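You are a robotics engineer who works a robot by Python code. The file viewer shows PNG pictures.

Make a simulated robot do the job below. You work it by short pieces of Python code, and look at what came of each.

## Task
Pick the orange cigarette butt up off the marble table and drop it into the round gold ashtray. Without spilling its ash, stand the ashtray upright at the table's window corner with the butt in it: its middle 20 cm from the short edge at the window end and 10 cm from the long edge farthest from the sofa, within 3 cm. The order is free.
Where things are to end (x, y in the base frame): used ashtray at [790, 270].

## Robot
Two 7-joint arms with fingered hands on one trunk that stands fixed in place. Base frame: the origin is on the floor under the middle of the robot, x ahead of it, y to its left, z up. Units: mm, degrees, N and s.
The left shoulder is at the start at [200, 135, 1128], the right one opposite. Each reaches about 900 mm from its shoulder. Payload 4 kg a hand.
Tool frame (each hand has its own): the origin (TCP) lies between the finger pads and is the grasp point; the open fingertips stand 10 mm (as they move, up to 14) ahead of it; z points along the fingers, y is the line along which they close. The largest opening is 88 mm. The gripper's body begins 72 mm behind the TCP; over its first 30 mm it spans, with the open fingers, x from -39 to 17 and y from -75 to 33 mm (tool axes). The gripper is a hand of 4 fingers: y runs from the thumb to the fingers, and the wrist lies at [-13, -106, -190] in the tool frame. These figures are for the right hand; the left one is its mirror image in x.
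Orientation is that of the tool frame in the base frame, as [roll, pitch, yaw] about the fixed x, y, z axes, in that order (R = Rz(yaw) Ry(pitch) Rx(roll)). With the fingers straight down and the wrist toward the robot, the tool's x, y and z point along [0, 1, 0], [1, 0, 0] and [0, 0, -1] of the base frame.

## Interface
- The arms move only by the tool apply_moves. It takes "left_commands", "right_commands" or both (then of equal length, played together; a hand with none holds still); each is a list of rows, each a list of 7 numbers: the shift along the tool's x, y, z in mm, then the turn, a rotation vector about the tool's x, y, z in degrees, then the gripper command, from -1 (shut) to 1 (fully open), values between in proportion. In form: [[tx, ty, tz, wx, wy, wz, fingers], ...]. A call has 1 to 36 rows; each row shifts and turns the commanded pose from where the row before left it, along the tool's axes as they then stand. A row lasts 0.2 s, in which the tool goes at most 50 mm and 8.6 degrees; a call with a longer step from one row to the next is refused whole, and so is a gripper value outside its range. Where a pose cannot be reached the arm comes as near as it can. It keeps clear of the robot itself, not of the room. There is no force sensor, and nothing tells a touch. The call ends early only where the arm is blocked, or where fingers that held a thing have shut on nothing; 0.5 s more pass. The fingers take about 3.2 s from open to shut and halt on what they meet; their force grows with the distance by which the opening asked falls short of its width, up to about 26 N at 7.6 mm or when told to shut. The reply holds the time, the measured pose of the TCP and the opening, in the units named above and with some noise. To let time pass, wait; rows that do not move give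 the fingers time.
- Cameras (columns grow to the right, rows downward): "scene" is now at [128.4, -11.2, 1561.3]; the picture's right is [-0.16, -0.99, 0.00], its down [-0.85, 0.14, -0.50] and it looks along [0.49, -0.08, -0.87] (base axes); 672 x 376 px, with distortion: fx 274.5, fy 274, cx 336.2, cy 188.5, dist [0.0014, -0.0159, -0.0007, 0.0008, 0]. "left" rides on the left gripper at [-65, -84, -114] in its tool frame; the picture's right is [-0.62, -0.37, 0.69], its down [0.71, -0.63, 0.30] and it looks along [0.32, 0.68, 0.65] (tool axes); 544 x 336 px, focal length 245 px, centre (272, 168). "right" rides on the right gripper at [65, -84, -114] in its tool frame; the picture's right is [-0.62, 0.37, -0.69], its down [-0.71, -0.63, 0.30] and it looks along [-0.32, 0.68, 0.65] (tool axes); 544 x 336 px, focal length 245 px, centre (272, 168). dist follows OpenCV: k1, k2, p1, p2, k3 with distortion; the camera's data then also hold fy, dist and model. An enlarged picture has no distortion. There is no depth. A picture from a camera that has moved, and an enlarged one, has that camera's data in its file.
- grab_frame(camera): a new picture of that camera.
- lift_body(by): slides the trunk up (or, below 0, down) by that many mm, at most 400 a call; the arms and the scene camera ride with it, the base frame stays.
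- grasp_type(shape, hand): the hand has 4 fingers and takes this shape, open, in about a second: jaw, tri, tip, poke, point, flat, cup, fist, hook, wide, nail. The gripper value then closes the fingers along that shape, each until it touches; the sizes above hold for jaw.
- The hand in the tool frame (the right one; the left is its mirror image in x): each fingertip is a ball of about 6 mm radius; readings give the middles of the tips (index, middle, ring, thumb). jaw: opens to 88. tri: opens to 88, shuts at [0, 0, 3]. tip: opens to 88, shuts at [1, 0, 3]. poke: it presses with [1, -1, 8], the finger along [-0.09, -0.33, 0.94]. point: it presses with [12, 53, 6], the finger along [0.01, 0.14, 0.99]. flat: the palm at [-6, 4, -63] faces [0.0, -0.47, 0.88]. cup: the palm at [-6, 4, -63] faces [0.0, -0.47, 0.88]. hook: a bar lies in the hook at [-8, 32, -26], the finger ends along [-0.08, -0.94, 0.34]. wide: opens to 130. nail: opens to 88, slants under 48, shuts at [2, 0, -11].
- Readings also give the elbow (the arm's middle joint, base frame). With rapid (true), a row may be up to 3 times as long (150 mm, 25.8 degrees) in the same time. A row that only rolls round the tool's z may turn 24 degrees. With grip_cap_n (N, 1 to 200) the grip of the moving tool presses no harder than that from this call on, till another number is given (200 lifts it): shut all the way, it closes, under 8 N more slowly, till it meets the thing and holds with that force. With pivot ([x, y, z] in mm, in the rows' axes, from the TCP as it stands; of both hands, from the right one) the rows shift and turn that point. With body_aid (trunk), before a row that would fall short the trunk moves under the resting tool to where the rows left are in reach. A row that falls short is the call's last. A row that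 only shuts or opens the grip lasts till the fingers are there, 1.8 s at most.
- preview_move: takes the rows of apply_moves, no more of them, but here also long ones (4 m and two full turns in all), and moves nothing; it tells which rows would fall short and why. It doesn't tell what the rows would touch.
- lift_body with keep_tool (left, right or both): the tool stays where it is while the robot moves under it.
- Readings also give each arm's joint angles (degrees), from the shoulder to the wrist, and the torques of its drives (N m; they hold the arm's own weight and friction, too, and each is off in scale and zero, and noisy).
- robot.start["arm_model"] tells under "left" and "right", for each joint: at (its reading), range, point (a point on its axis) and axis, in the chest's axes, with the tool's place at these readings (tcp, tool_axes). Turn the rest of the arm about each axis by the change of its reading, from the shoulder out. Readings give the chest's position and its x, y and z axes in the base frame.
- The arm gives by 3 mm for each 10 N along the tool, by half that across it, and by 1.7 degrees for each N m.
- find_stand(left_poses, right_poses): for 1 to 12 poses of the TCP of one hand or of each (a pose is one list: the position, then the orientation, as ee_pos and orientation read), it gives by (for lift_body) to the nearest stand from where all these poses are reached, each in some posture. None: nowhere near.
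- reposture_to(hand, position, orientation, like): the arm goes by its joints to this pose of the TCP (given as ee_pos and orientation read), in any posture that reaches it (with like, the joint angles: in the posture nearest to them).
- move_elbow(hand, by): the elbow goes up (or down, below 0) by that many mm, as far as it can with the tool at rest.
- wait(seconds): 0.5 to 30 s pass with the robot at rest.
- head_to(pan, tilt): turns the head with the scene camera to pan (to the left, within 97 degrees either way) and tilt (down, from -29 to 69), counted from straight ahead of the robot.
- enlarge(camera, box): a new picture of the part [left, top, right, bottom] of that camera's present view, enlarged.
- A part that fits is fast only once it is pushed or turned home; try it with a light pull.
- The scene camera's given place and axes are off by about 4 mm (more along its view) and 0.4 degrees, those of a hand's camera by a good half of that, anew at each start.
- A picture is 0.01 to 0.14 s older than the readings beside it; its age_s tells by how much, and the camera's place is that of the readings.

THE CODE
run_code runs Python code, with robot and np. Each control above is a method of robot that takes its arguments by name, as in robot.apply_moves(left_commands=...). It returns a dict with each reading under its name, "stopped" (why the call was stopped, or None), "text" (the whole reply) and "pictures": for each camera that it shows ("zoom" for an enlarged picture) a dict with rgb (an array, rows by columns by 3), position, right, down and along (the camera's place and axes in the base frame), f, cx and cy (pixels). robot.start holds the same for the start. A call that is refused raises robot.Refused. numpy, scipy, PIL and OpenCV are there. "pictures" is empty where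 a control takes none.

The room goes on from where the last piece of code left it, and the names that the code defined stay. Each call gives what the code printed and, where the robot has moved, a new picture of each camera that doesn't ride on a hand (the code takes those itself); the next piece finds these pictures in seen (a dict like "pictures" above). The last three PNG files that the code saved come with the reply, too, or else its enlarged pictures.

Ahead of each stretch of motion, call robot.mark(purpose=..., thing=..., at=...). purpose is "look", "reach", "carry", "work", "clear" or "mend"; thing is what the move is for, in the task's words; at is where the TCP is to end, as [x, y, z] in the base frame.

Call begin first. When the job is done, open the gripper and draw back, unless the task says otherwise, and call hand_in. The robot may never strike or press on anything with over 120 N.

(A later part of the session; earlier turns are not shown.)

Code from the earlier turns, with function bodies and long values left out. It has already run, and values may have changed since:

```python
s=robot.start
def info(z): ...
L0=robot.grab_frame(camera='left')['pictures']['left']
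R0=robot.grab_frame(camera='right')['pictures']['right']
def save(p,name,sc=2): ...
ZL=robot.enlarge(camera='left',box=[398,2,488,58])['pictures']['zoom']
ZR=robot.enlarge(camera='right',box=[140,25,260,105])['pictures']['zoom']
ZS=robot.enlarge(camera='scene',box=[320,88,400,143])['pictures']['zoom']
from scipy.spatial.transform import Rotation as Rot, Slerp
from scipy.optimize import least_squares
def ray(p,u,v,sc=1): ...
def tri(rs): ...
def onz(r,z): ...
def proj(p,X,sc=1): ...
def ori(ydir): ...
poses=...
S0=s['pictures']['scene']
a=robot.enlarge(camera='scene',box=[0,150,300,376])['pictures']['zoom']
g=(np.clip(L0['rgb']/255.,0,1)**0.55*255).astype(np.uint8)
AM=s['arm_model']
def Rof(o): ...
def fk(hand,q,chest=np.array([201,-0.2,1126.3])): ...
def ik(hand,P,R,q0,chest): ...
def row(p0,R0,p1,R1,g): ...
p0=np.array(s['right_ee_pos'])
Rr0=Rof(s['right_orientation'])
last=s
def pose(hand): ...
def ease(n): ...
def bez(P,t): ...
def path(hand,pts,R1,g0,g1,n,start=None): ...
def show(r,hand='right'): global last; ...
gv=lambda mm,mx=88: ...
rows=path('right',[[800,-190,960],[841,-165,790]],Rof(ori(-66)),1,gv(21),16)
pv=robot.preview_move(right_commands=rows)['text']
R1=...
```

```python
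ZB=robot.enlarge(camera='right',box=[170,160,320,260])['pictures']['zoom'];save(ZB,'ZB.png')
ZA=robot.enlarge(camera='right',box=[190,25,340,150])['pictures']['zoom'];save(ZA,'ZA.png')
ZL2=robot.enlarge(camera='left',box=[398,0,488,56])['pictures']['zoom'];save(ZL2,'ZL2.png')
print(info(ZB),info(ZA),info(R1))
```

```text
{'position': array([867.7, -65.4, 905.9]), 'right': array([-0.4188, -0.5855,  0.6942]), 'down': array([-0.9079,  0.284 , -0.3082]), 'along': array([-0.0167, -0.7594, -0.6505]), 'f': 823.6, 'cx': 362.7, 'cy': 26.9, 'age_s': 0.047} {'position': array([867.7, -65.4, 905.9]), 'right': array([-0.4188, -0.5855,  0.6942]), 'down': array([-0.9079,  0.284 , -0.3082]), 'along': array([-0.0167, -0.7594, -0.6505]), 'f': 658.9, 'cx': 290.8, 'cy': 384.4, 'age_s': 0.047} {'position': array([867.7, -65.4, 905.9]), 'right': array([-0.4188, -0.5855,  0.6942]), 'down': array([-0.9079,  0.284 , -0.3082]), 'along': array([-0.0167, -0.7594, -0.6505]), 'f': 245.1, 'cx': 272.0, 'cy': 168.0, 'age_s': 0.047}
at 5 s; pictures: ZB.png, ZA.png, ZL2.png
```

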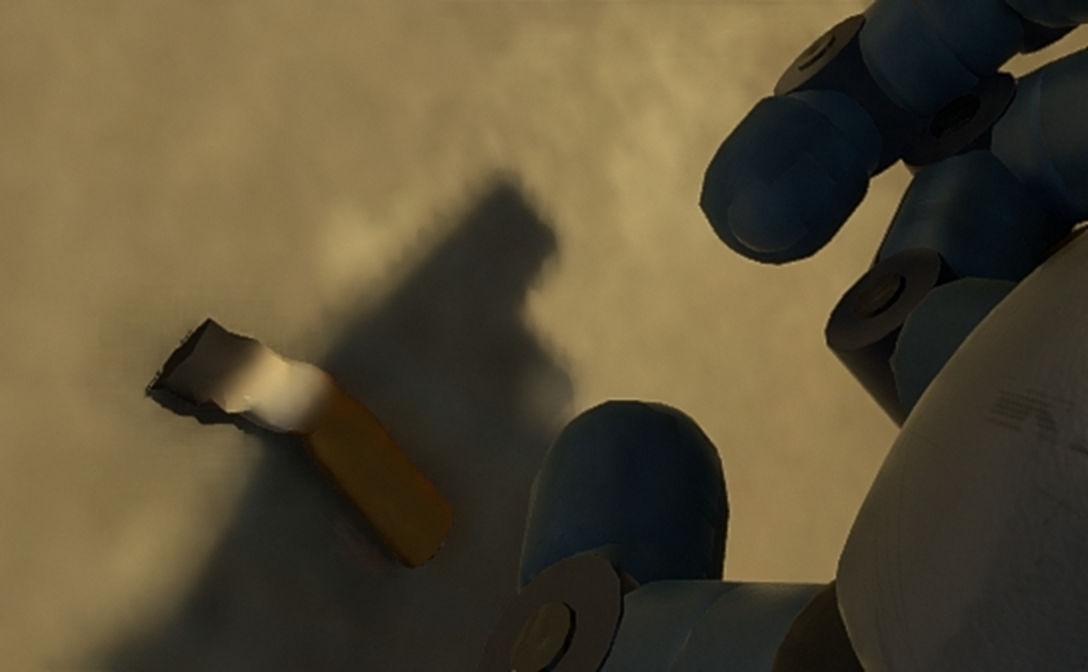

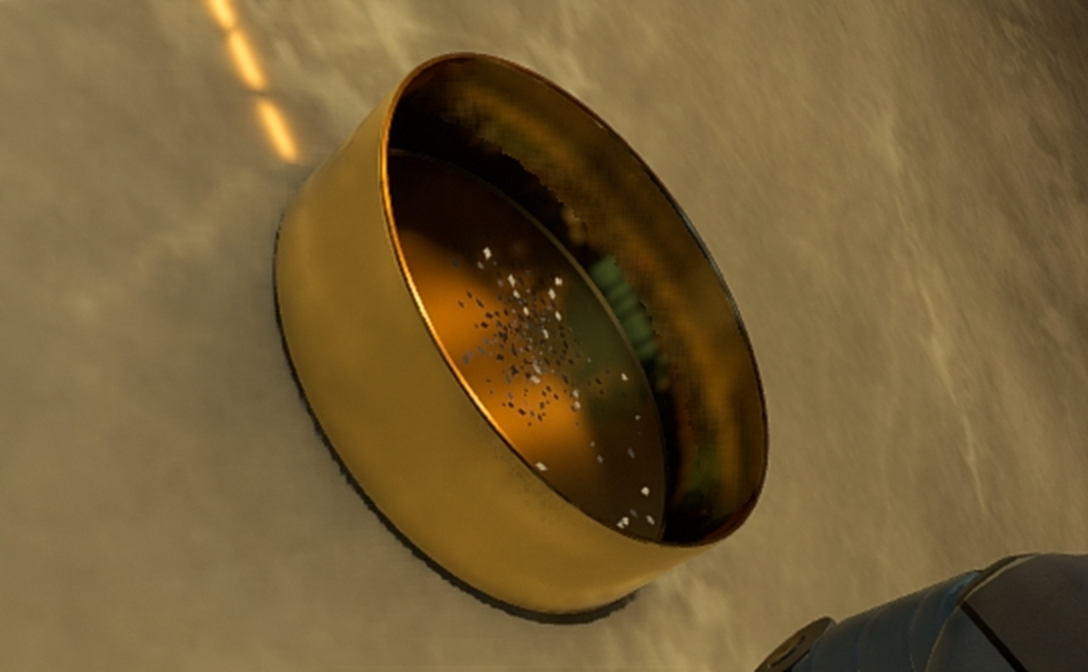

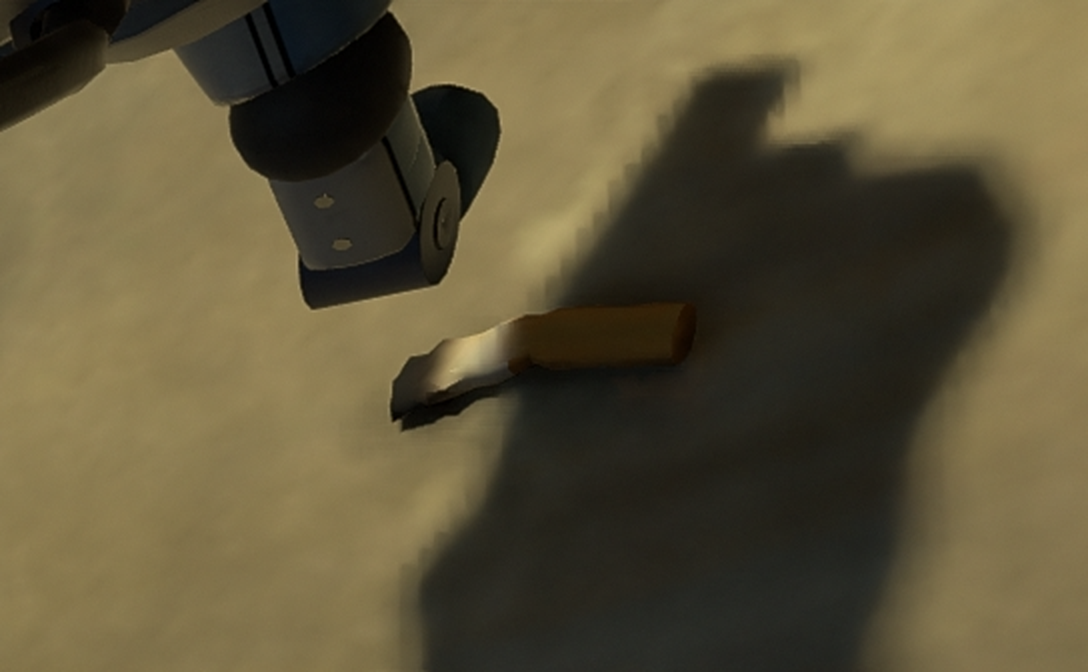

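```python
obs={'end':[(ZL,(684,311)),(ZR,(198,288)),(ZS,(468,626)),(ZB,(433,539))],
'bend':[(ZL,(520,322)),(ZR,(231,236)),(ZS,(431,573)),(ZB,(317,402))],
'cornerA':[(ZL,(392,398)),(ZR,(211,179)),(ZS,(376,561)),(ZB,(155,386))],
'cornerB':[(ZL,(412,335)),(ZR,(231,177)),(ZS,(398,543)),(ZB,(210,319))],
'flake1':[(ZR,(818,479)),(ZS,(780,224)),(ZA,(487,252))],
'flake2':[(ZR,(852,542)),(ZS,(850,231)),(ZA,(558,281))],
'flake3':[(ZR,(838,534)),(ZS,(838,240)),(ZA,(553,295))],
'flake4':[(ZR,(817,498)),(ZS,(797,237)),(ZA,(512,280))]}
for k,o in obs.items():
    print(k,tri([ray(P,*q,2) for P,q in o]),tri([ray(P,*q,2) for P,q in o if P is not ZS]),tri([ray(P,*q,2) for P,q in o if P is not ZS and P is not ZL]))
def adj(P,x):
    M=np.array([P['right'],P['down'],P['along']]).T
    M2=M@Rot.from_rotvec(x[3:],degrees=True).as_matrix()
    Q=dict(P);Q['position']=P['position']+M@x[:3];Q['right'],Q['down'],Q['along']=M2.T;return Q
cam=lambda P:0 if P is ZS else 1 if P is ZL else 2
ks=list(obs)
def res(x):
    c=x[:18].reshape(3,6);X=x[18:].reshape(-1,3)
    e=list((c/np.array([[3,3,5,.3,.3,.3],[1.5,1.5,2.5,.17,.17,.17],[1.5,1.5,2.5,.17,.17,.17]])).ravel())
    for k,Xk in zip(ks,X):
        for P,q in obs[k]:
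            o,d=ray(adj(P,c[cam(P)]),*q,2);e+=list(np.cross(Xk-o,d)/0.6)
    return e
f=least_squares(res,np.r_[np.zeros(18),np.concatenate([tri([ray(P,*q,2) for P,q in obs[k]])[0] for k in ks])])
C=f.x[:18].reshape(3,6);print(C.round(2));print(dict(zip(ks,f.x[18:].reshape(-1,3).round(1))),f.cost)
p,R=pose('right')
tips=p+R.apply(np.array(last['right_fingertips']));print(tips,proj(ZB,tips,2),proj(adj(ZB,C[2]),tips,2),proj(ZL2,tips,2))
rimA=[(380,160),(392,98),(425,62),(470,52),(530,70),(600,118),(670,193),(730,293),(763,390),(768,450),(752,510),(700,546),(640,540),(570,503),(500,437),(440,350),(398,255)]
botA=[(278,260),(287,340),(320,425),(370,500),(440,567),(500,600),(560,615),(610,606)]
for zb in (738,740,742):
    P=adj(ZA,C[2])
    def r2(x):
        cx,cy,zt,r=x;e=[]
        for pts,z in((rimA,zt),(botA,zb)):
            for q in pts:
                X=onz(ray(P,*q,2),z);e.append(np.hypot(X[0]-cx,X[1]-cy)-r)
        return e
    g=least_squares(r2,[900,-280,780,45]);print(zb,g.x.round(1),np.abs(g.fun).max().round(1))
```

```text
end (array([ 828.9, -167.7,  746.8]), [2.5, 3.2, 6.7, 2.5]) (array([ 828.4, -170.6,  745.4]), [0.3, 1.2, 0.9]) (array([ 828.2, -170.7,  745.2]), [1.0, 1.0])
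bend (array([ 848.7, -160.6,  747.7]), [2.1, 3.5, 6.9, 3.0]) (array([ 848.3, -163.6,  746. ]), [0.6, 1.5, 1.5]) (array([ 848.1, -163.9,  745.9]), [1.5, 1.5])
cornerA (array([ 858.3, -146.5,  745.4]), [2.3, 3.2, 6.9, 2.7]) (array([ 858. , -149.3,  744. ]), [0.5, 1.3, 1.0]) (array([ 857.8, -149.4,  743.7]), [1.1, 1.1])
cornerB (array([ 860.2, -152. ,  750.2]), [3.5, 3.0, 5.7, 3.7]) (array([ 860. , -154.4,  749. ]), [1.4, 3.4, 2.8]) (array([ 860.5, -153.6,  748.6]), [3.0, 3.0])
flake1 (array([ 968.7, -288. ,  748.1]), [4.5, 5.7, 2.0]) (array([ 968.4, -292.1,  746.4]), [1.0, 1.0]) (array([ 968.4, -292.1,  746.4]), [1.0, 1.0])
flake2 (array([ 962.2, -308.2,  748. ]), [4.6, 5.6, 1.8]) (array([ 961.9, -312.3,  746.3]), [0.9, 0.9]) (array([ 961.9, -312.3,  746.3]), [0.9, 0.9])
flake3 (array([ 958.9, -303.7,  748.3]), [4.6, 5.7, 1.8]) (array([ 958.5, -307.9,  746.6]), [0.8, 0.8]) (array([ 958.5, -307.9,  746.6]), [0.8, 0.8])
flake4 (array([ 962.3, -292. ,  748.2]), [4.6, 5.8, 2.0]) (array([ 962.1, -296.1,  746.4]), [1.0, 1.0]) (array([ 962.1, -296.1,  746.4]), [1.0, 1.0])
[[ 2.06  0.29 -0.7  -0.11  0.4   0.24]
 [ 0.31  0.04 -0.8   0.    0.05  0.01]
 [ 0.44  1.26 -0.48 -0.05  0.14  0.1 ]]
{'end': array([ 827.6, -171.6,  745.6]), 'bend': array([ 847.7, -164.6,  746.3]), 'cornerA': array([ 857.3, -150.3,  744. ]), 'cornerB': array([ 859.3, -155.9,  748.8]), 'flake1': array([ 968. , -294.4,  746.5]), 'flake2': array([ 961.4, -314.7,  746.6]), 'flake3': array([ 958. , -310.1,  746.8]), 'flake4': array([ 961.6, -298.3,  746.6])} 17.582807483330775
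[[ 850.12541589 -182.42585986  801.2867717 ]
 [ 834.82339742 -167.72571035  830.48426877]
 [ 820.1010442  -171.29180432  836.27005216]
 [ 836.98565802 -150.94660582  801.60821848]] [[ 760.01848974  211.06797041]
 [1001.83028329  365.22120453]
 [1163.36605945  504.84935857]
 [ 609.15866825  495.79403925]] [[ 751.50770391  196.06414846]
 [ 991.43744888  345.86607822]
 [1152.34952698  484.35004433]
 [ 600.87256331  477.61138644]] [[ 531.95158352  -67.37830015]
 [ 480.3073168  -116.92648985]
 [ 595.12240017 -166.09469802]
 [ 416.0468441   167.42560467]]
738 [ 942.9 -288.1  770.    52.3] 0.5
740 [ 942.  -285.5  771.6   51.6] 0.5
742 [ 941.1 -282.8  773.3   51. ] 0.5
at 5 s; pictures: none, as the robot has not moved
```

```python
Rg=Rof(ori(-66))
tg=np.array([843.3,-165.2,0])-Rg.apply([1.7,-0.3,0]);tg[2]=737.5
robot.mark(purpose='reach',thing='orange cigarette butt',at=tg.tolist())
mid=tg+[0,0,7]
rows=path('right',[mid],Rg,gv(21),gv(21),4)+[[0,0,4,0,0,0,gv(21)],[0,0,3,0,0,0,gv(21)]]
show(robot.apply_moves(right_commands=rows));print(tg)
ZB2=robot.enlarge(camera='right',box=[200,150,350,260])['pictures']['zoom'];save(ZB2,'ZB.png')
ZL3=robot.enlarge(camera='left',box=[398,0,488,56])['pictures']['zoom'];save(ZL3,'ZL2.png')
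```

```text
max step 14.3 0.1
{'stopped': None, 'time': 6.8, 'right_ee_pos': [840.5, -166.0, 737.2], 'right_orientation': [-179.8, -0.1, 24.0], 'right_opening': 21.2, 'right_shape': 'nail', 'right_fingertips': [[1.2, 16.6, -10.6], [-6.8, -2.9, -39.9], [-21.7, -5.6, -45.7], [2.0, -17.5, -11.1]], 'right_joint angles': [-13.0, 80.4, -13.8, 62.2, 139.9, -35.8, -69.7], 'right_joint torques': [-0.26, -20.95, -1.67, -4.54, -0.36, -0.02, 0.02], 'right_elbow': [557.2, -64.8, 1154.1], "right joints allow a turn about the tool's z of": [30.0, -140.0], 'chest position': [201.5, 0.2, 1126.4]}
[ 841.86899371 -166.16551593  737.5       ]
at 7 s; pictures: scene, ZB.png, ZL2.png
```

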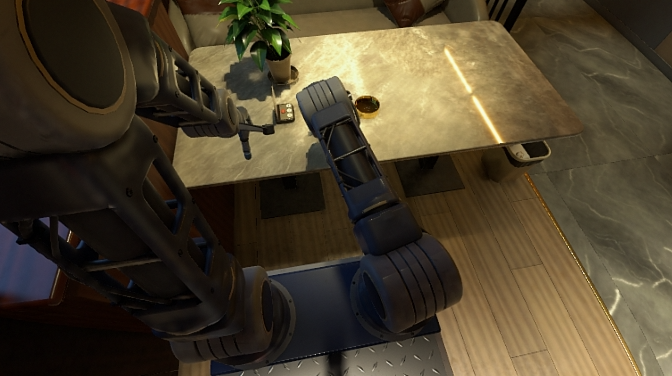

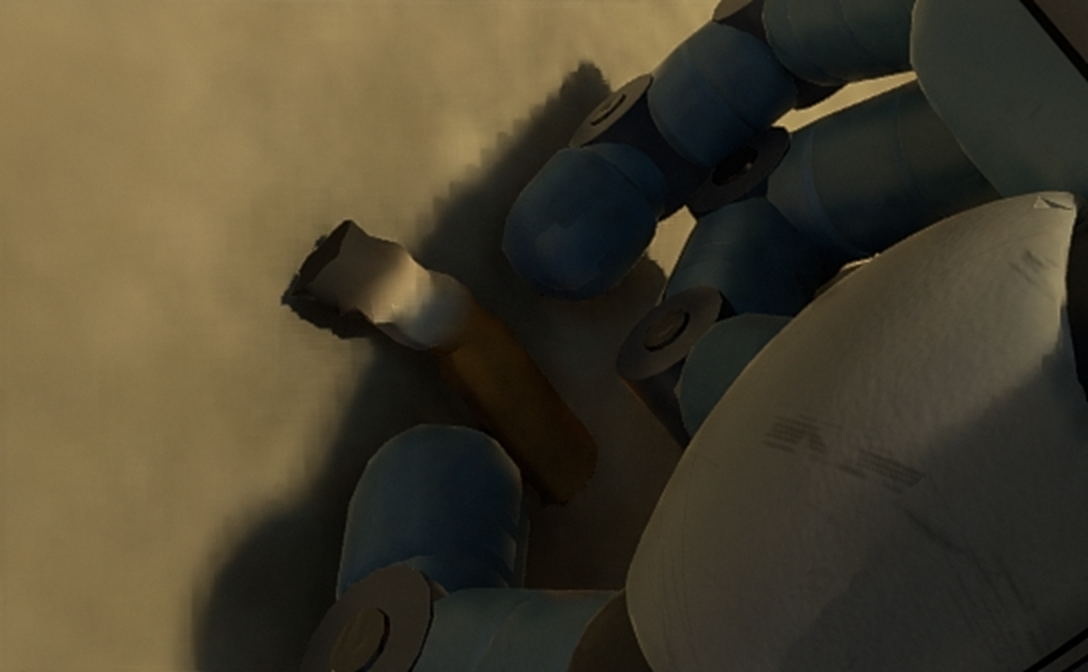

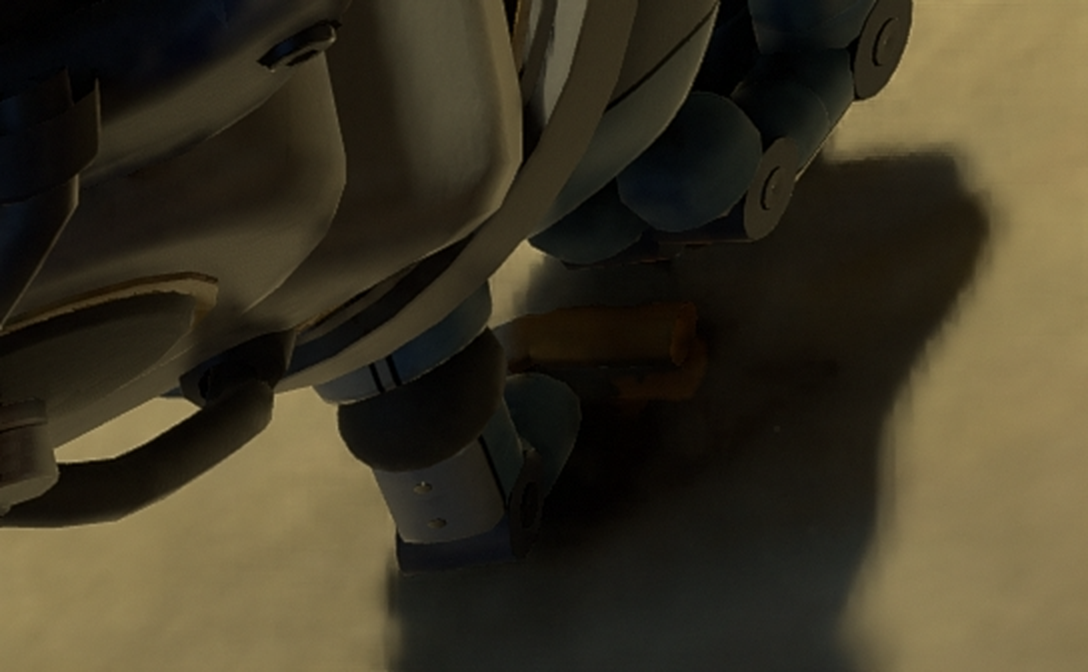

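```python
p,R=pose('right')
for k,q in dict(end=(577,480),bend=(455,325),cornerA=(297,289),cornerB=(349,220)).items():
    if len(obs[k])<5: obs[k].append((ZB2,q))
f=least_squares(res,f.x);C=f.x[:18].reshape(3,6);print(C.round(2))
for k,X in zip(ks[:4],f.x[18:].reshape(-1,3)):
    X2,e=tri([ray(P,*q,2) for P,q in obs[k][3:]])
    print(k,X.round(1),R.inv().apply(X-p).round(1),X2,e,R.inv().apply(X2-p).round(1))
# height from the mirror image of the filter end in the marble
o,d=ray(ZL3,684,334,2);o2,d2=ray(ZL3,694,370,2)
for h in (3,4,5):
    print(h,onz((o,d),745.6).round(1),onz((o2,d2),745.6-2*h).round(1))
X=np.array([838,-168,745.7]);print('dia',np.linalg.norm(np.cross(ray(ZB2,549,378,2)[1],ray(ZB2,483,420,2)[1]))*np.linalg.norm(X-ZB2['position']))
```

```text
[[ 2.06  1.3  -2.26 -0.13  0.46  0.12]
 [ 0.66  0.34 -1.2  -0.02  0.09  0.05]
 [ 0.69  0.28 -0.22 -0.2   0.15 -0.07]]
end [ 826.8 -172.2  744.7] [-15.    0.   -7.5] [ 826.6 -174.6  740.3] [1.0, 1.0] [-16.2   2.2  -3.1]
bend [ 847.1 -165.2  745.1] [ 6.4  1.9 -7.9] [ 847.1 -170.3  737.5] [0.9, 0.9] [ 4.3  6.6 -0.3]
cornerA [ 857.1 -151.   742.6] [21.2 -7.  -5.3] [ 857.7 -154.   736.7] [0.4, 0.4] [20.6 -4.   0.5]
cornerB [ 859.8 -156.8  746.7] [21.4 -0.6 -9.5] [ 861.5 -162.2  738.4] [0.4, 0.4] [20.7  5.1 -1.2]
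3 [ 828.4 -170.5  745.6] [ 827.3 -169.5  739.6]
4 [ 828.4 -170.5  745.6] [ 828.8 -170.6  737.6]
5 [ 828.4 -170.5  745.6] [ 830.3 -171.7  735.6]
dia 7.794080895732105
at 7 s; pictures: none, as the robot has not moved
```

```python
robot.mark(purpose='reach',thing='orange cigarette butt',at=[840.5,-166,735.7])
show(robot.apply_moves(right_commands=[[0,0.5,1.5,0,0,0,gv(21)],[0,0,0,0,0,0,-1]],grip_cap_n=5))
ZB3=robot.enlarge(camera='right',box=[200,150,350,260])['pictures']['zoom'];save(ZB3,'ZB.png')
```

```text
{'stopped': None, 'time': 8.9, 'right_ee_pos': [841.6, -165.7, 736.3], 'right_orientation': [-179.8, -0.2, 24.0], 'right_opening': 2.8, 'right_shape': 'nail', 'right_fingertips': [[4.2, 4.8, -11.1], [-7.2, -3.3, -47.5], [-21.1, -5.1, -52.8], [1.7, -9.6, -12.2]], 'right_joint angles': [-12.9, 80.6, -13.8, 62.0, 139.7, -35.8, -69.6], 'right_joint torques': [0.42, -19.49, -1.72, -3.55, -0.31, -0.01, 0.0], 'right_elbow': [553.3, -63.7, 1150.4], "right joints allow a turn about the tool's z of": [30.0, -140.0], 'chest position': [201.4, 0.2, 1126.4]}
at 9 s; pictures: scene, ZB.png
```

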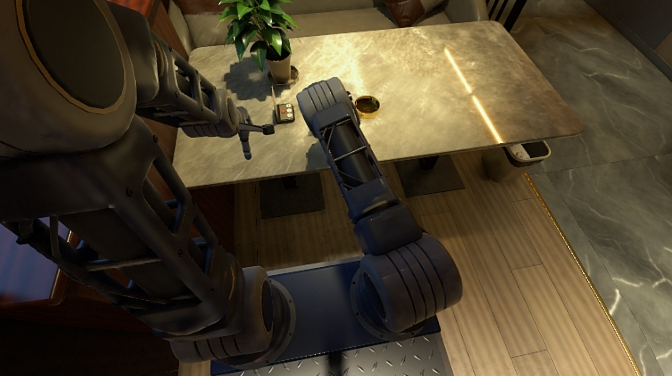

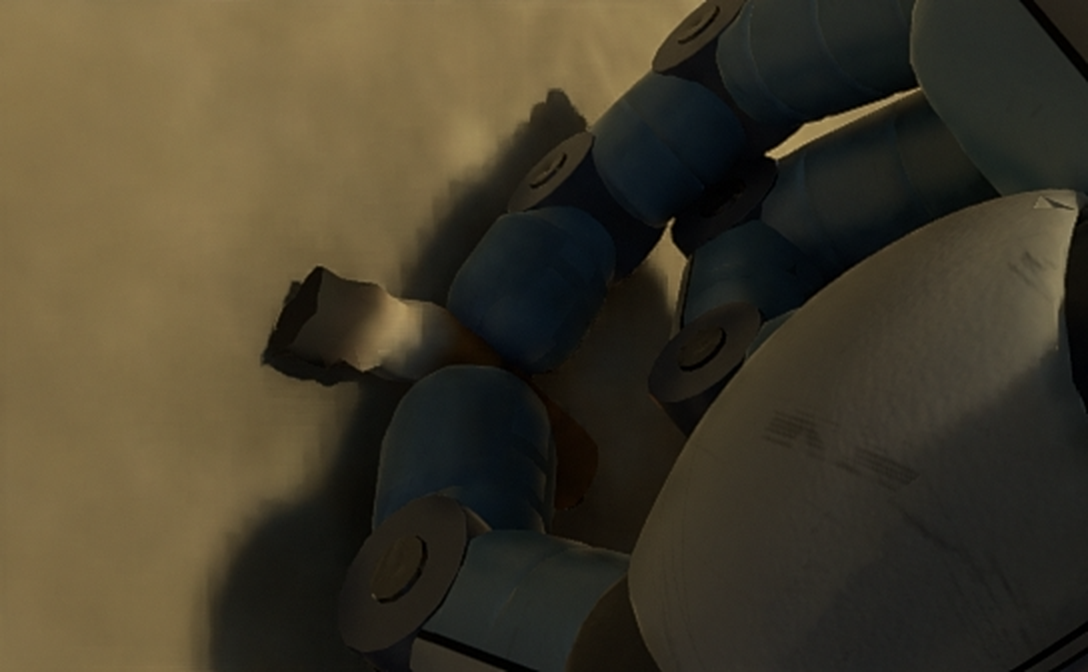

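```python
robot.mark(purpose='carry',thing='orange cigarette butt',at=[841.6,-165.7,768])
show(robot.apply_moves(right_commands=[[0,0,-8,0,0,0,-1]]*4))
ZB4=robot.enlarge(camera='right',box=[200,150,350,260])['pictures']['zoom'];save(ZB4,'ZB.png')
ZL4=robot.enlarge(camera='left',box=[398,0,488,56])['pictures']['zoom'];save(ZL4,'ZL2.png')
```

```text
{'stopped': None, 'time': 10.1, 'right_ee_pos': [840.2, -167.5, 766.2], 'right_orientation': [-179.8, -0.1, 24.0], 'right_opening': 1.5, 'right_shape': 'nail', 'right_fingertips': [[2.9, 5.6, -10.7], [-7.4, -2.4, -47.4], [-20.5, -4.2, -54.2], [2.0, -9.0, -10.7]], 'right_joint angles': [-12.7, 76.2, -13.0, 65.7, 138.8, -36.3, -70.2], 'right_joint torques': [-0.38, -21.03, -1.52, -4.63, -0.26, -0.19, -0.05], 'right_elbow': [551.2, -66.2, 1179.7], "right joints allow a turn about the tool's z of": [40.0, -150.0], 'chest position': [201.4, 0.2, 1126.4]}
at 10 s; pictures: scene, ZB.png, ZL2.png
```

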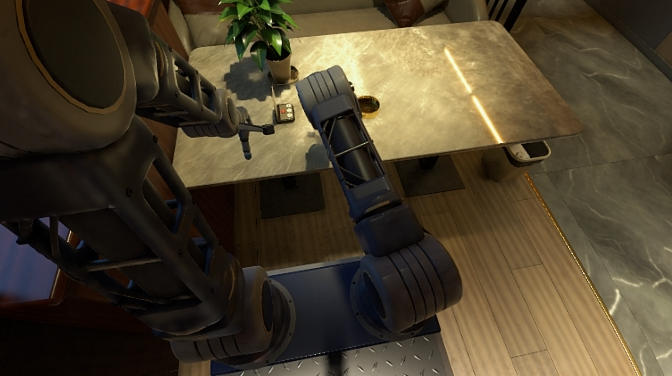

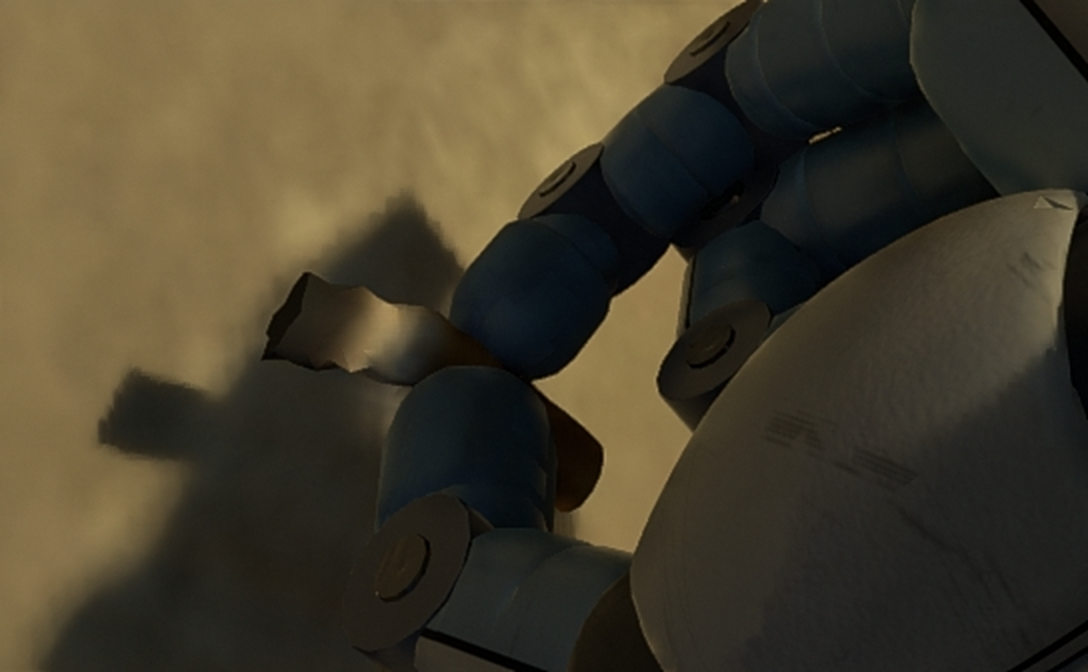

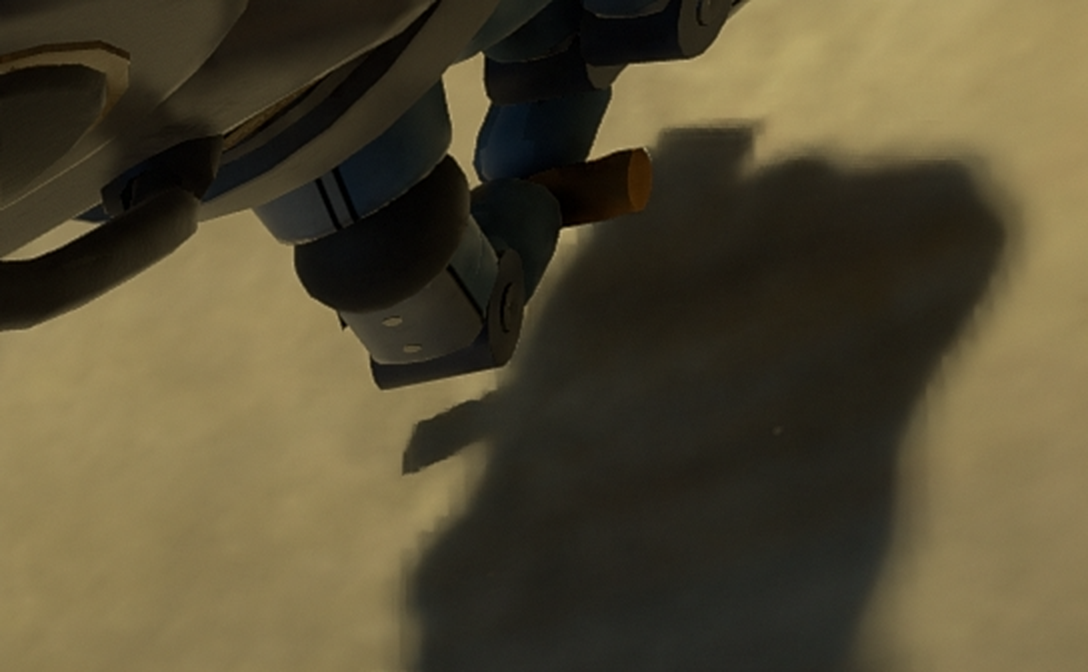

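```python
A=np.array([941,-283.,0])
Ra=Rof(ori(-22))
drop=A+Ra.apply([-3,4,0]);drop[2]=771
p,R=pose('right')
seq=[(drop+[0,0,20],Ra),(drop,Ra),(drop+[0,0,30],Ra),(A+Ra.apply([6,0,0])+[0,0,748],Ra),(A+[0,0,790],Ra),(np.array([800,-100,790]),Rof(ori(-10)))]
rr=[]
for q,Rq in seq: rr.append(row(p,R,q,Rq,-1));p,R=q,Rq
print(robot.preview_move(right_commands=rr)['text'])
p,R=pose('right')
rows=path('right',[p+[5,-5,45],drop+[-10,10,45],drop],Ra,-1,-1,11)
pv=robot.preview_move(right_commands=rows)['text'];print(pv)
if 'every row is in reach' in pv:
    robot.mark(purpose='carry',thing='orange cigarette butt',at=drop.tolist())
    show(robot.apply_moves(right_commands=rows));print(drop)
    R2=robot.grab_frame(camera='right')['pictures']['right'];save(R2,'R1.png')
    ZA2=robot.enlarge(camera='right',box=[130,90,400,320])['pictures']['zoom'];save(ZA2,'ZA.png')
```

```text
every row is in reach
right fingertips at the last pose, as now bent (base frame): [[806.0, -96.0, 801.0], [798.0, -104.0, 839.0], [793.0, -118.0, 845.0], [791.0, -94.0, 802.0]]
max step 26.5 5.3
every row is in reach
right fingertips at the last pose, as now bent (base frame): [[950.0, -284.0, 782.0], [940.0, -291.0, 820.0], [932.0, -303.0, 826.0], [936.0, -280.0, 783.0]]
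{'stopped': None, 'time': 13.3, 'right_ee_pos': [942.5, -283.7, 770.7], 'right_orientation': [179.9, 0.0, 68.0], 'right_opening': 1.1, 'right_shape': 'nail', 'right_fingertips': [[2.9, 5.6, -10.7], [-7.4, -2.4, -47.4], [-20.5, -4.2, -54.2], [2.0, -9.0, -10.7]], 'right_joint angles': [16.1, 88.5, 18.6, 35.4, 130.6, -25.0, -139.9], 'right_joint torques': [-0.69, -22.43, 1.29, -5.5, -0.21, 0.46, 0.01], 'right_elbow': [550.0, -224.5, 1102.5], "right joints allow a turn about the tool's z of": [20.0, -10.0], 'chest position': [201.5, -0.1, 1126.4]}
[ 943.58491564 -287.27997794  771.        ]
at 13 s; pictures: scene, R1.png, ZA.png
```

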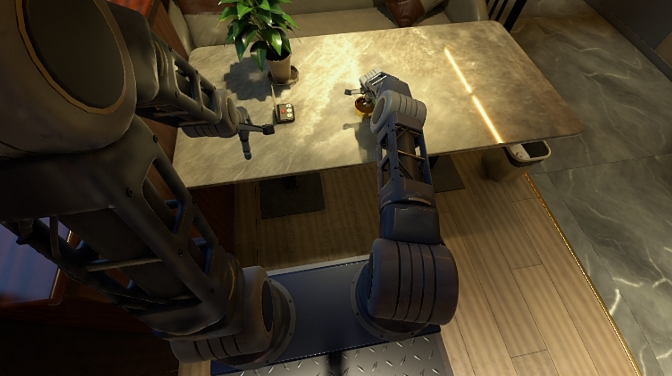

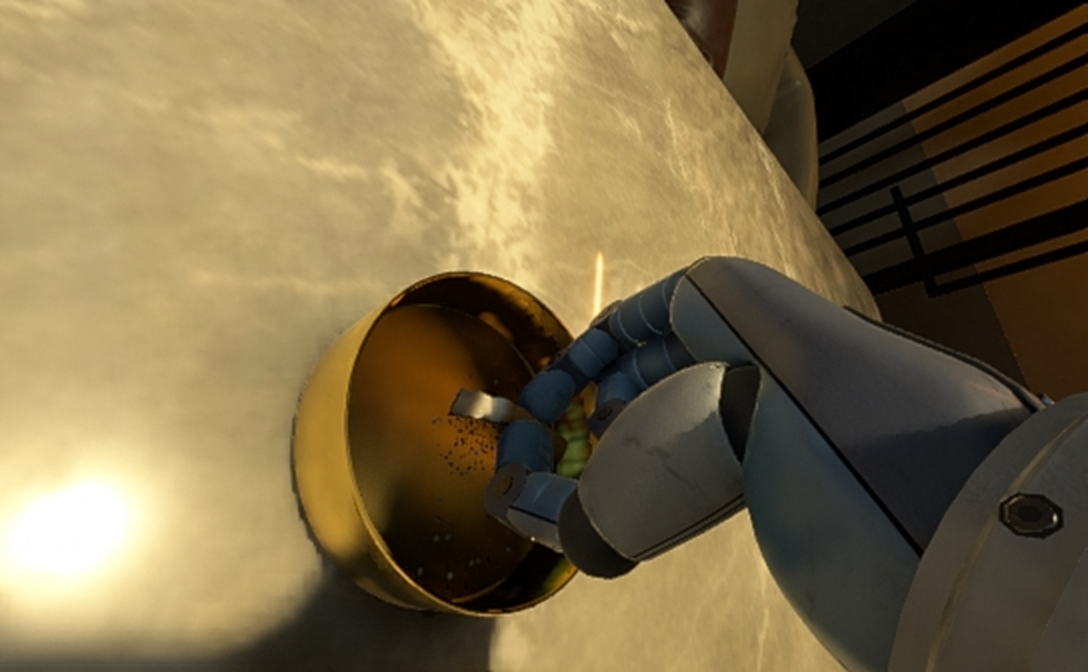

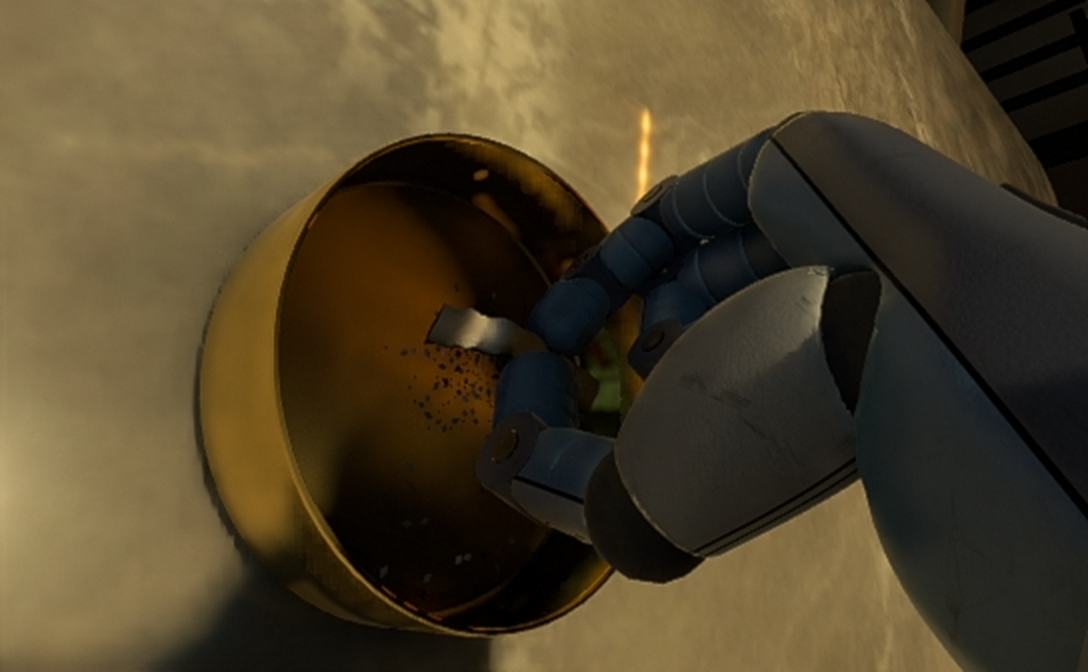

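```python
robot.mark(purpose='clear',thing='orange cigarette butt',at=[943,-279,798])
p,R=pose('right')
hov=A+Ra.apply([5,0,0])+[0,0,798]
rows=[[0,0,0,0,0,0,gv(18)]]+path('right',[hov],Ra,gv(18),gv(45),4)
show(robot.apply_moves(right_commands=rows))
ZA3=robot.enlarge(camera='right',box=[110,100,380,330])['pictures']['zoom'];save(ZA3,'ZA.png')
```

```text
max step 8.6 0.0
{'stopped': None, 'time': 15.3, 'right_ee_pos': [944.3, -278.9, 799.2], 'right_orientation': [179.9, 0.1, 68.0], 'right_opening': 44.7, 'right_shape': 'nail', 'right_fingertips': [[-0.3, 28.4, -10.1], [-6.7, -3.0, -40.1], [-21.6, -5.8, -47.0], [0.0, -28.7, -10.8]], 'right_joint angles': [16.1, 84.2, 18.3, 39.8, 129.7, -25.5, -137.9], 'right_joint torques': [0.11, -22.35, 1.71, -5.46, -0.14, 0.39, -0.07], 'right_elbow': [549.4, -222.1, 1129.7], "right joints allow a turn about the tool's z of": [20.0, -20.0], 'chest position': [201.5, -0.1, 1126.4]}
at 16 s; pictures: scene, ZA.png
```

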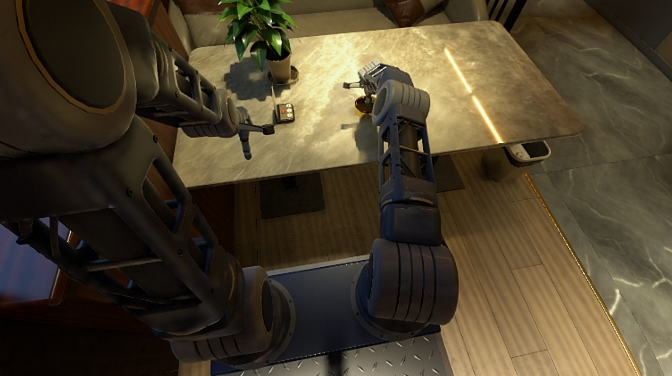

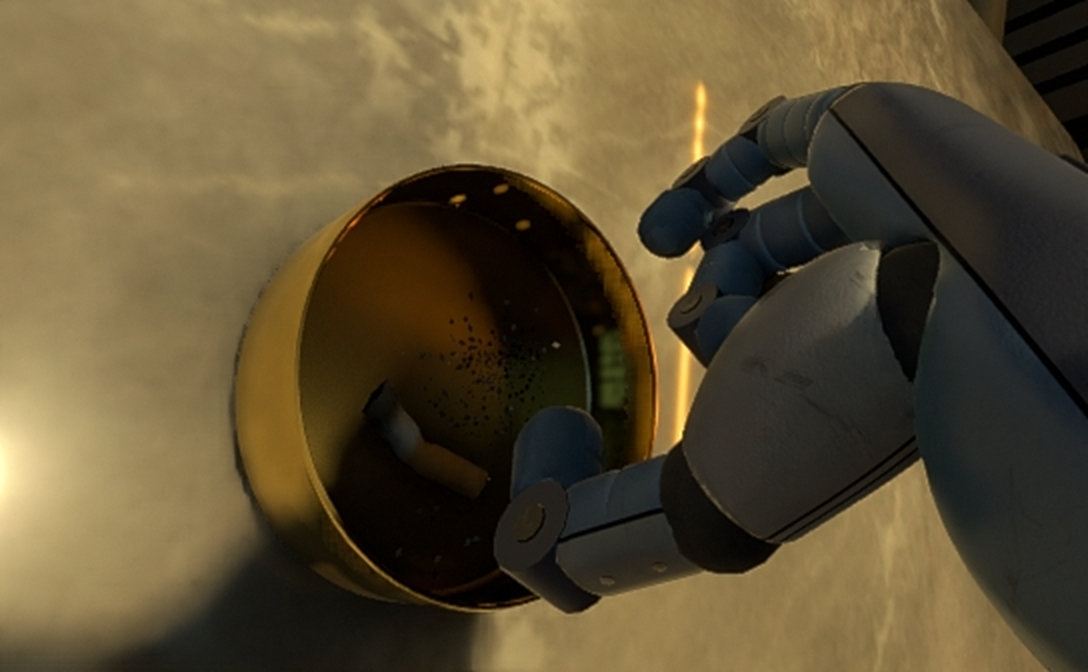

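```python
rimB=[(298,380),(303,315),(325,250),(360,208),(410,178),(465,164),(520,174),(580,212),(625,272),(650,340),(658,410),(520,603),(480,612),(420,597),(365,558),(325,505),(304,445)]
botB=[(237,390),(241,345),(238,440),(250,485),(275,528),(310,566),(345,590)]
for zb in (740,741,742):
  for P in (ZA3,adj(ZA3,C[2])):
    def r2(x):
        cx,cy,zt,r=x;e=[]
        for pts,z in((rimB,zt),(botB,zb)):
            for q in pts:
                X=onz(ray(P,*q,2),z);e.append(np.hypot(X[0]-cx,X[1]-cy)-r)
        return e
    g=least_squares(r2,[940,-280,780,45]);print(zb,g.x.round(1),np.abs(g.fun).max().round(1))
robot.mark(purpose='reach',thing='round gold ashtray',at=[943,-279,752])
show(robot.grasp_type(shape='wide',hand='right'))
R3=robot.grab_frame(camera='right')['pictures']['right'];save(R3,'R1.png')
```

```text
740 [ 942.5 -280.5  772.4   50.2] 0.9
740 [ 941.9 -282.   772.4   50.4] 0.8
741 [ 942.2 -279.9  773.2   49.9] 0.9
741 [ 941.6 -281.5  773.2   50.1] 0.8
742 [ 941.9 -279.4  774.    49.6] 0.8
742 [ 941.3 -280.9  774.    49.9] 0.8
{'stopped': None, 'time': 17.6, 'right_ee_pos': [944.2, -278.9, 798.8], 'right_orientation': [179.9, 0.1, 68.0], 'right_opening': 125.9, 'right_shape': 'wide', 'right_fingertips': [[4.9, 68.7, -12.0], [-8.9, 67.6, -9.6], [-22.9, 65.6, -10.9], [0.0, -69.2, -10.8]], 'right_joint angles': [16.1, 84.2, 18.4, 39.8, 129.8, -25.5, -137.9], 'right_joint torques': [-0.54, -22.85, 1.48, -5.55, -0.2, 0.53, 0.0], 'right_elbow': [551.1, -225.3, 1129.6], 'chest position': [201.5, -0.1, 1126.4]}
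at 18 s; pictures: scene, R1.png
```

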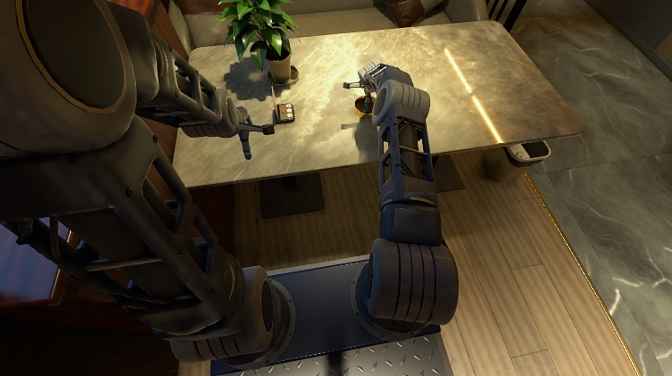

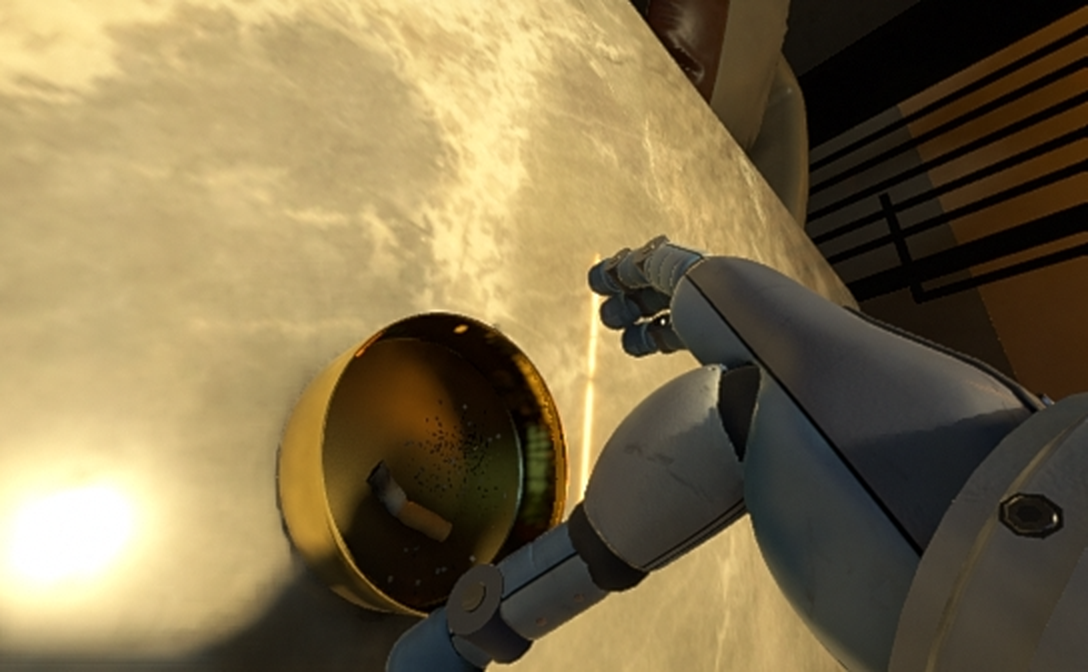

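```python
def intool(P,p,R,q,x,sc=2):
    o,d=ray(P,*q,sc);o=R.inv().apply(o-p);d=R.inv().apply(d);return (o+d*(x-o[0])/d[0]).round(1)
p,R=pose('right')
print('wide thumb knuckle',intool(R3,p,R,(474,597),7),'mcp',intool(R3,p,R,(603,548),0))
print('wide idx',intool(R3,p,R,(604,277),5),intool(R3,p,R,(622,254),12),intool(R3,p,R,(655,243),12))
print('jaw thumb tip',intool(R0,p0,Rr0,(436,592),0),'knuckle',intool(R0,p0,Rr0,(464,544),7),'mcp',intool(R0,p0,Rr0,(578,513),0))
print('jaw idx',intool(R0,p0,Rr0,(560,320),5),intool(R0,p0,Rr0,(571,300),12),intool(R0,p0,Rr0,(606,288),12))
print(proj(R0,p0+Rr0.apply(np.array(s['right_fingertips'])),2))
print(proj(R3,p+R.apply(np.array(last['right_fingertips'])),2))
a=robot.enlarge(camera='right',box=[170,100,400,336])['pictures']['zoom'];save((np.clip(a['rgb']/255.,0,1)**0.6*255).astype(np.uint8),'a.png')
a=robot.enlarge(camera='scene',box=[330,50,410,130])['pictures']['zoom'];save((np.clip(a['rgb']/255.,0,1)**0.6*255).astype(np.uint8),'b.png')
```

```text
wide thumb knuckle [  7.  -54.4 -28.7] mcp [  0.  -40.5 -50.4]
wide idx [  5.   70.3 -13.7] [ 12.   64.6 -29.3] [ 12.   59.4 -44.5]
jaw thumb tip [  0.  -52.5  -5.3] knuckle [  7.  -45.3 -18.4] mcp [ -0.  -34.7 -41.7]
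jaw idx [ 5.  46.4 -1.6] [ 12.   42.1 -14.8] [ 12.   38.5 -31.6]
[[554.87053711 317.56892917]
 [575.84933434 344.61054544]
 [604.57042105 369.3692049 ]
 [429.58195164 581.07886365]]
[[599.6828005  281.17087796]
 [614.5668462  310.94525044]
 [635.77195042 338.14979638]
 [409.77730876 685.32692696]]
at 18 s; pictures: a.png, b.png
```

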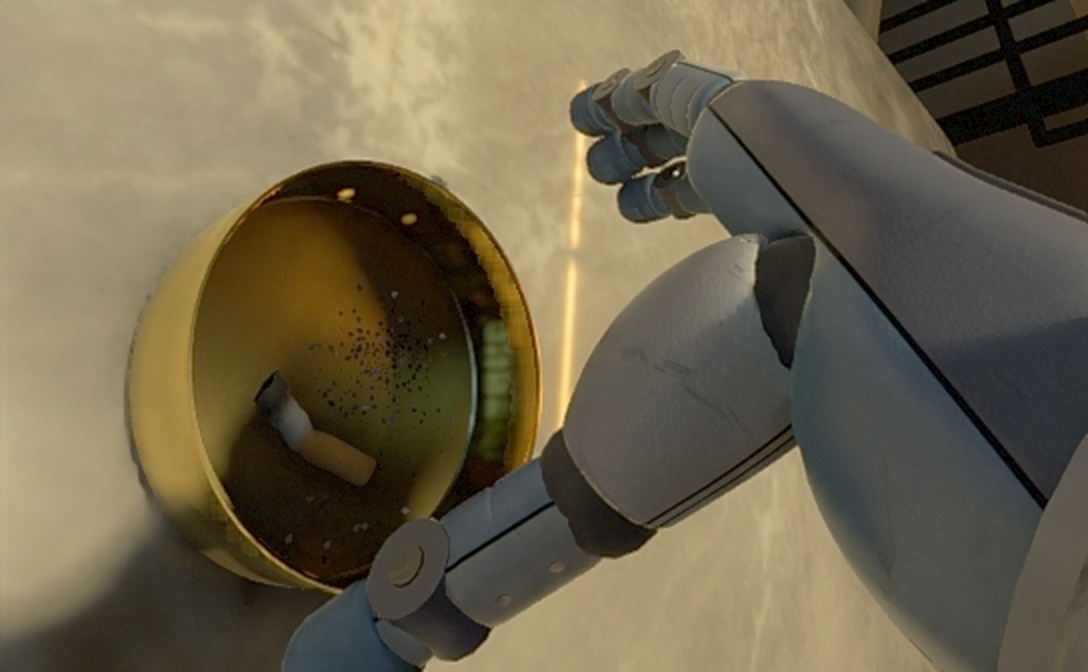

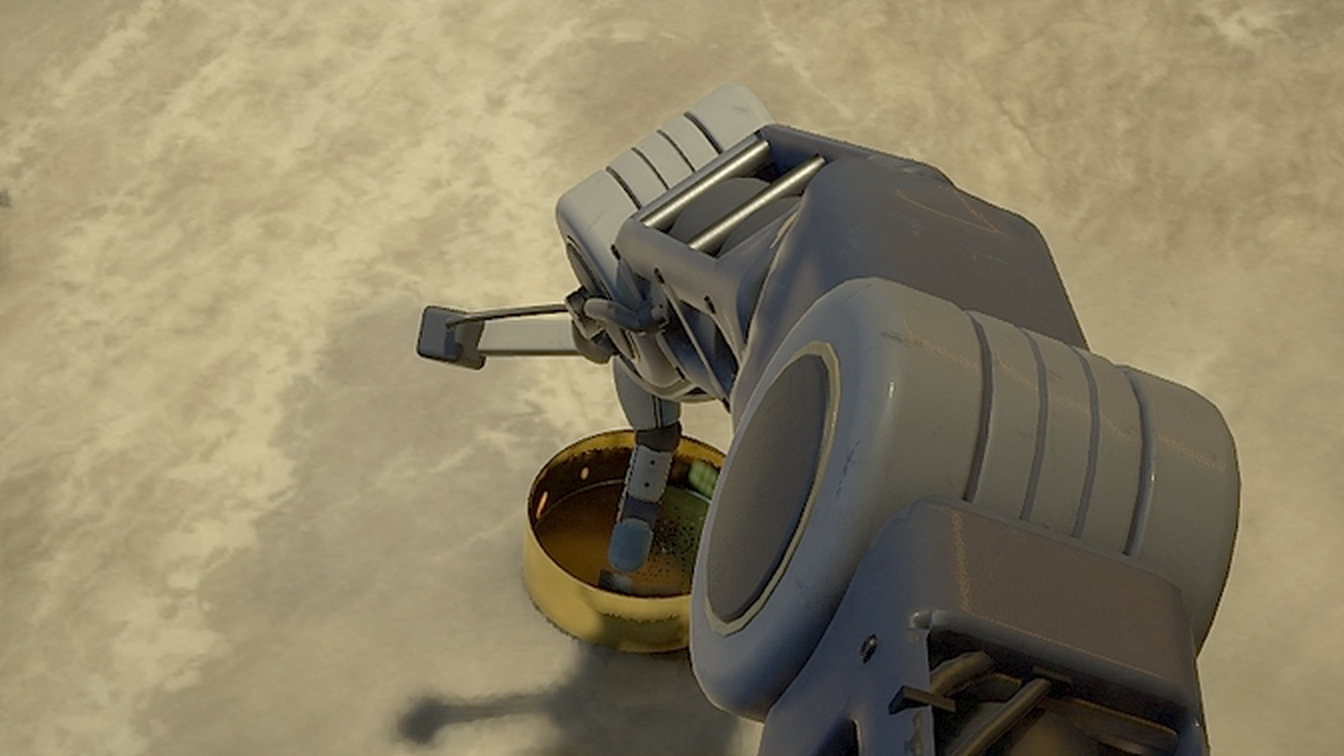

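```python
A=np.array([942,-280.7,0])
gp=A+Ra.apply([4.5,0.5,0])+[0,0,756]
robot.mark(purpose='reach',thing='round gold ashtray',at=gp.tolist())
rows=path('right',[gp],Ra,1,gv(114,130),5)
pv=robot.preview_move(right_commands=rows)['text'];print(pv)
if 'every row is in reach' in pv:
    show(robot.apply_moves(right_commands=rows,grip_cap_n=14));print(gp)
    R4=robot.grab_frame(camera='right')['pictures']['right'];save((np.clip(R4['rgb']/255.,0,1)**0.7*255).astype(np.uint8),'R1.png')
```

```text
max step 11.2 0.0
every row is in reach
right fingertips at the last pose, as now bent (base frame): [[1010.0, -299.0, 768.0], [1004.0, -311.0, 766.0], [998.0, -324.0, 767.0], [881.0, -252.0, 766.0]]
{'stopped': None, 'time': 19.2, 'right_ee_pos': [944.2, -276.1, 756.7], 'right_orientation': [-179.9, 0.2, 67.9], 'right_opening': 114.1, 'right_shape': 'wide', 'right_fingertips': [[5.0, 58.7, -5.1], [-9.0, 62.3, -5.2], [-22.6, 58.5, -5.3], [0.9, -60.5, -4.6]], 'right_joint angles': [15.4, 91.3, 20.2, 32.2, 129.0, -25.9, -139.8], 'right_joint torques': [-1.14, -22.34, 1.89, -5.69, -0.13, 0.39, -0.06], 'right_elbow': [549.8, -216.8, 1085.1], "right joints allow a turn about the tool's z of": [10.0, -10.0], 'chest position': [201.5, -0.1, 1126.4]}
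[ 944.1493216  -276.71497595  756.        ]
at 19 s; pictures: scene, R1.png
```

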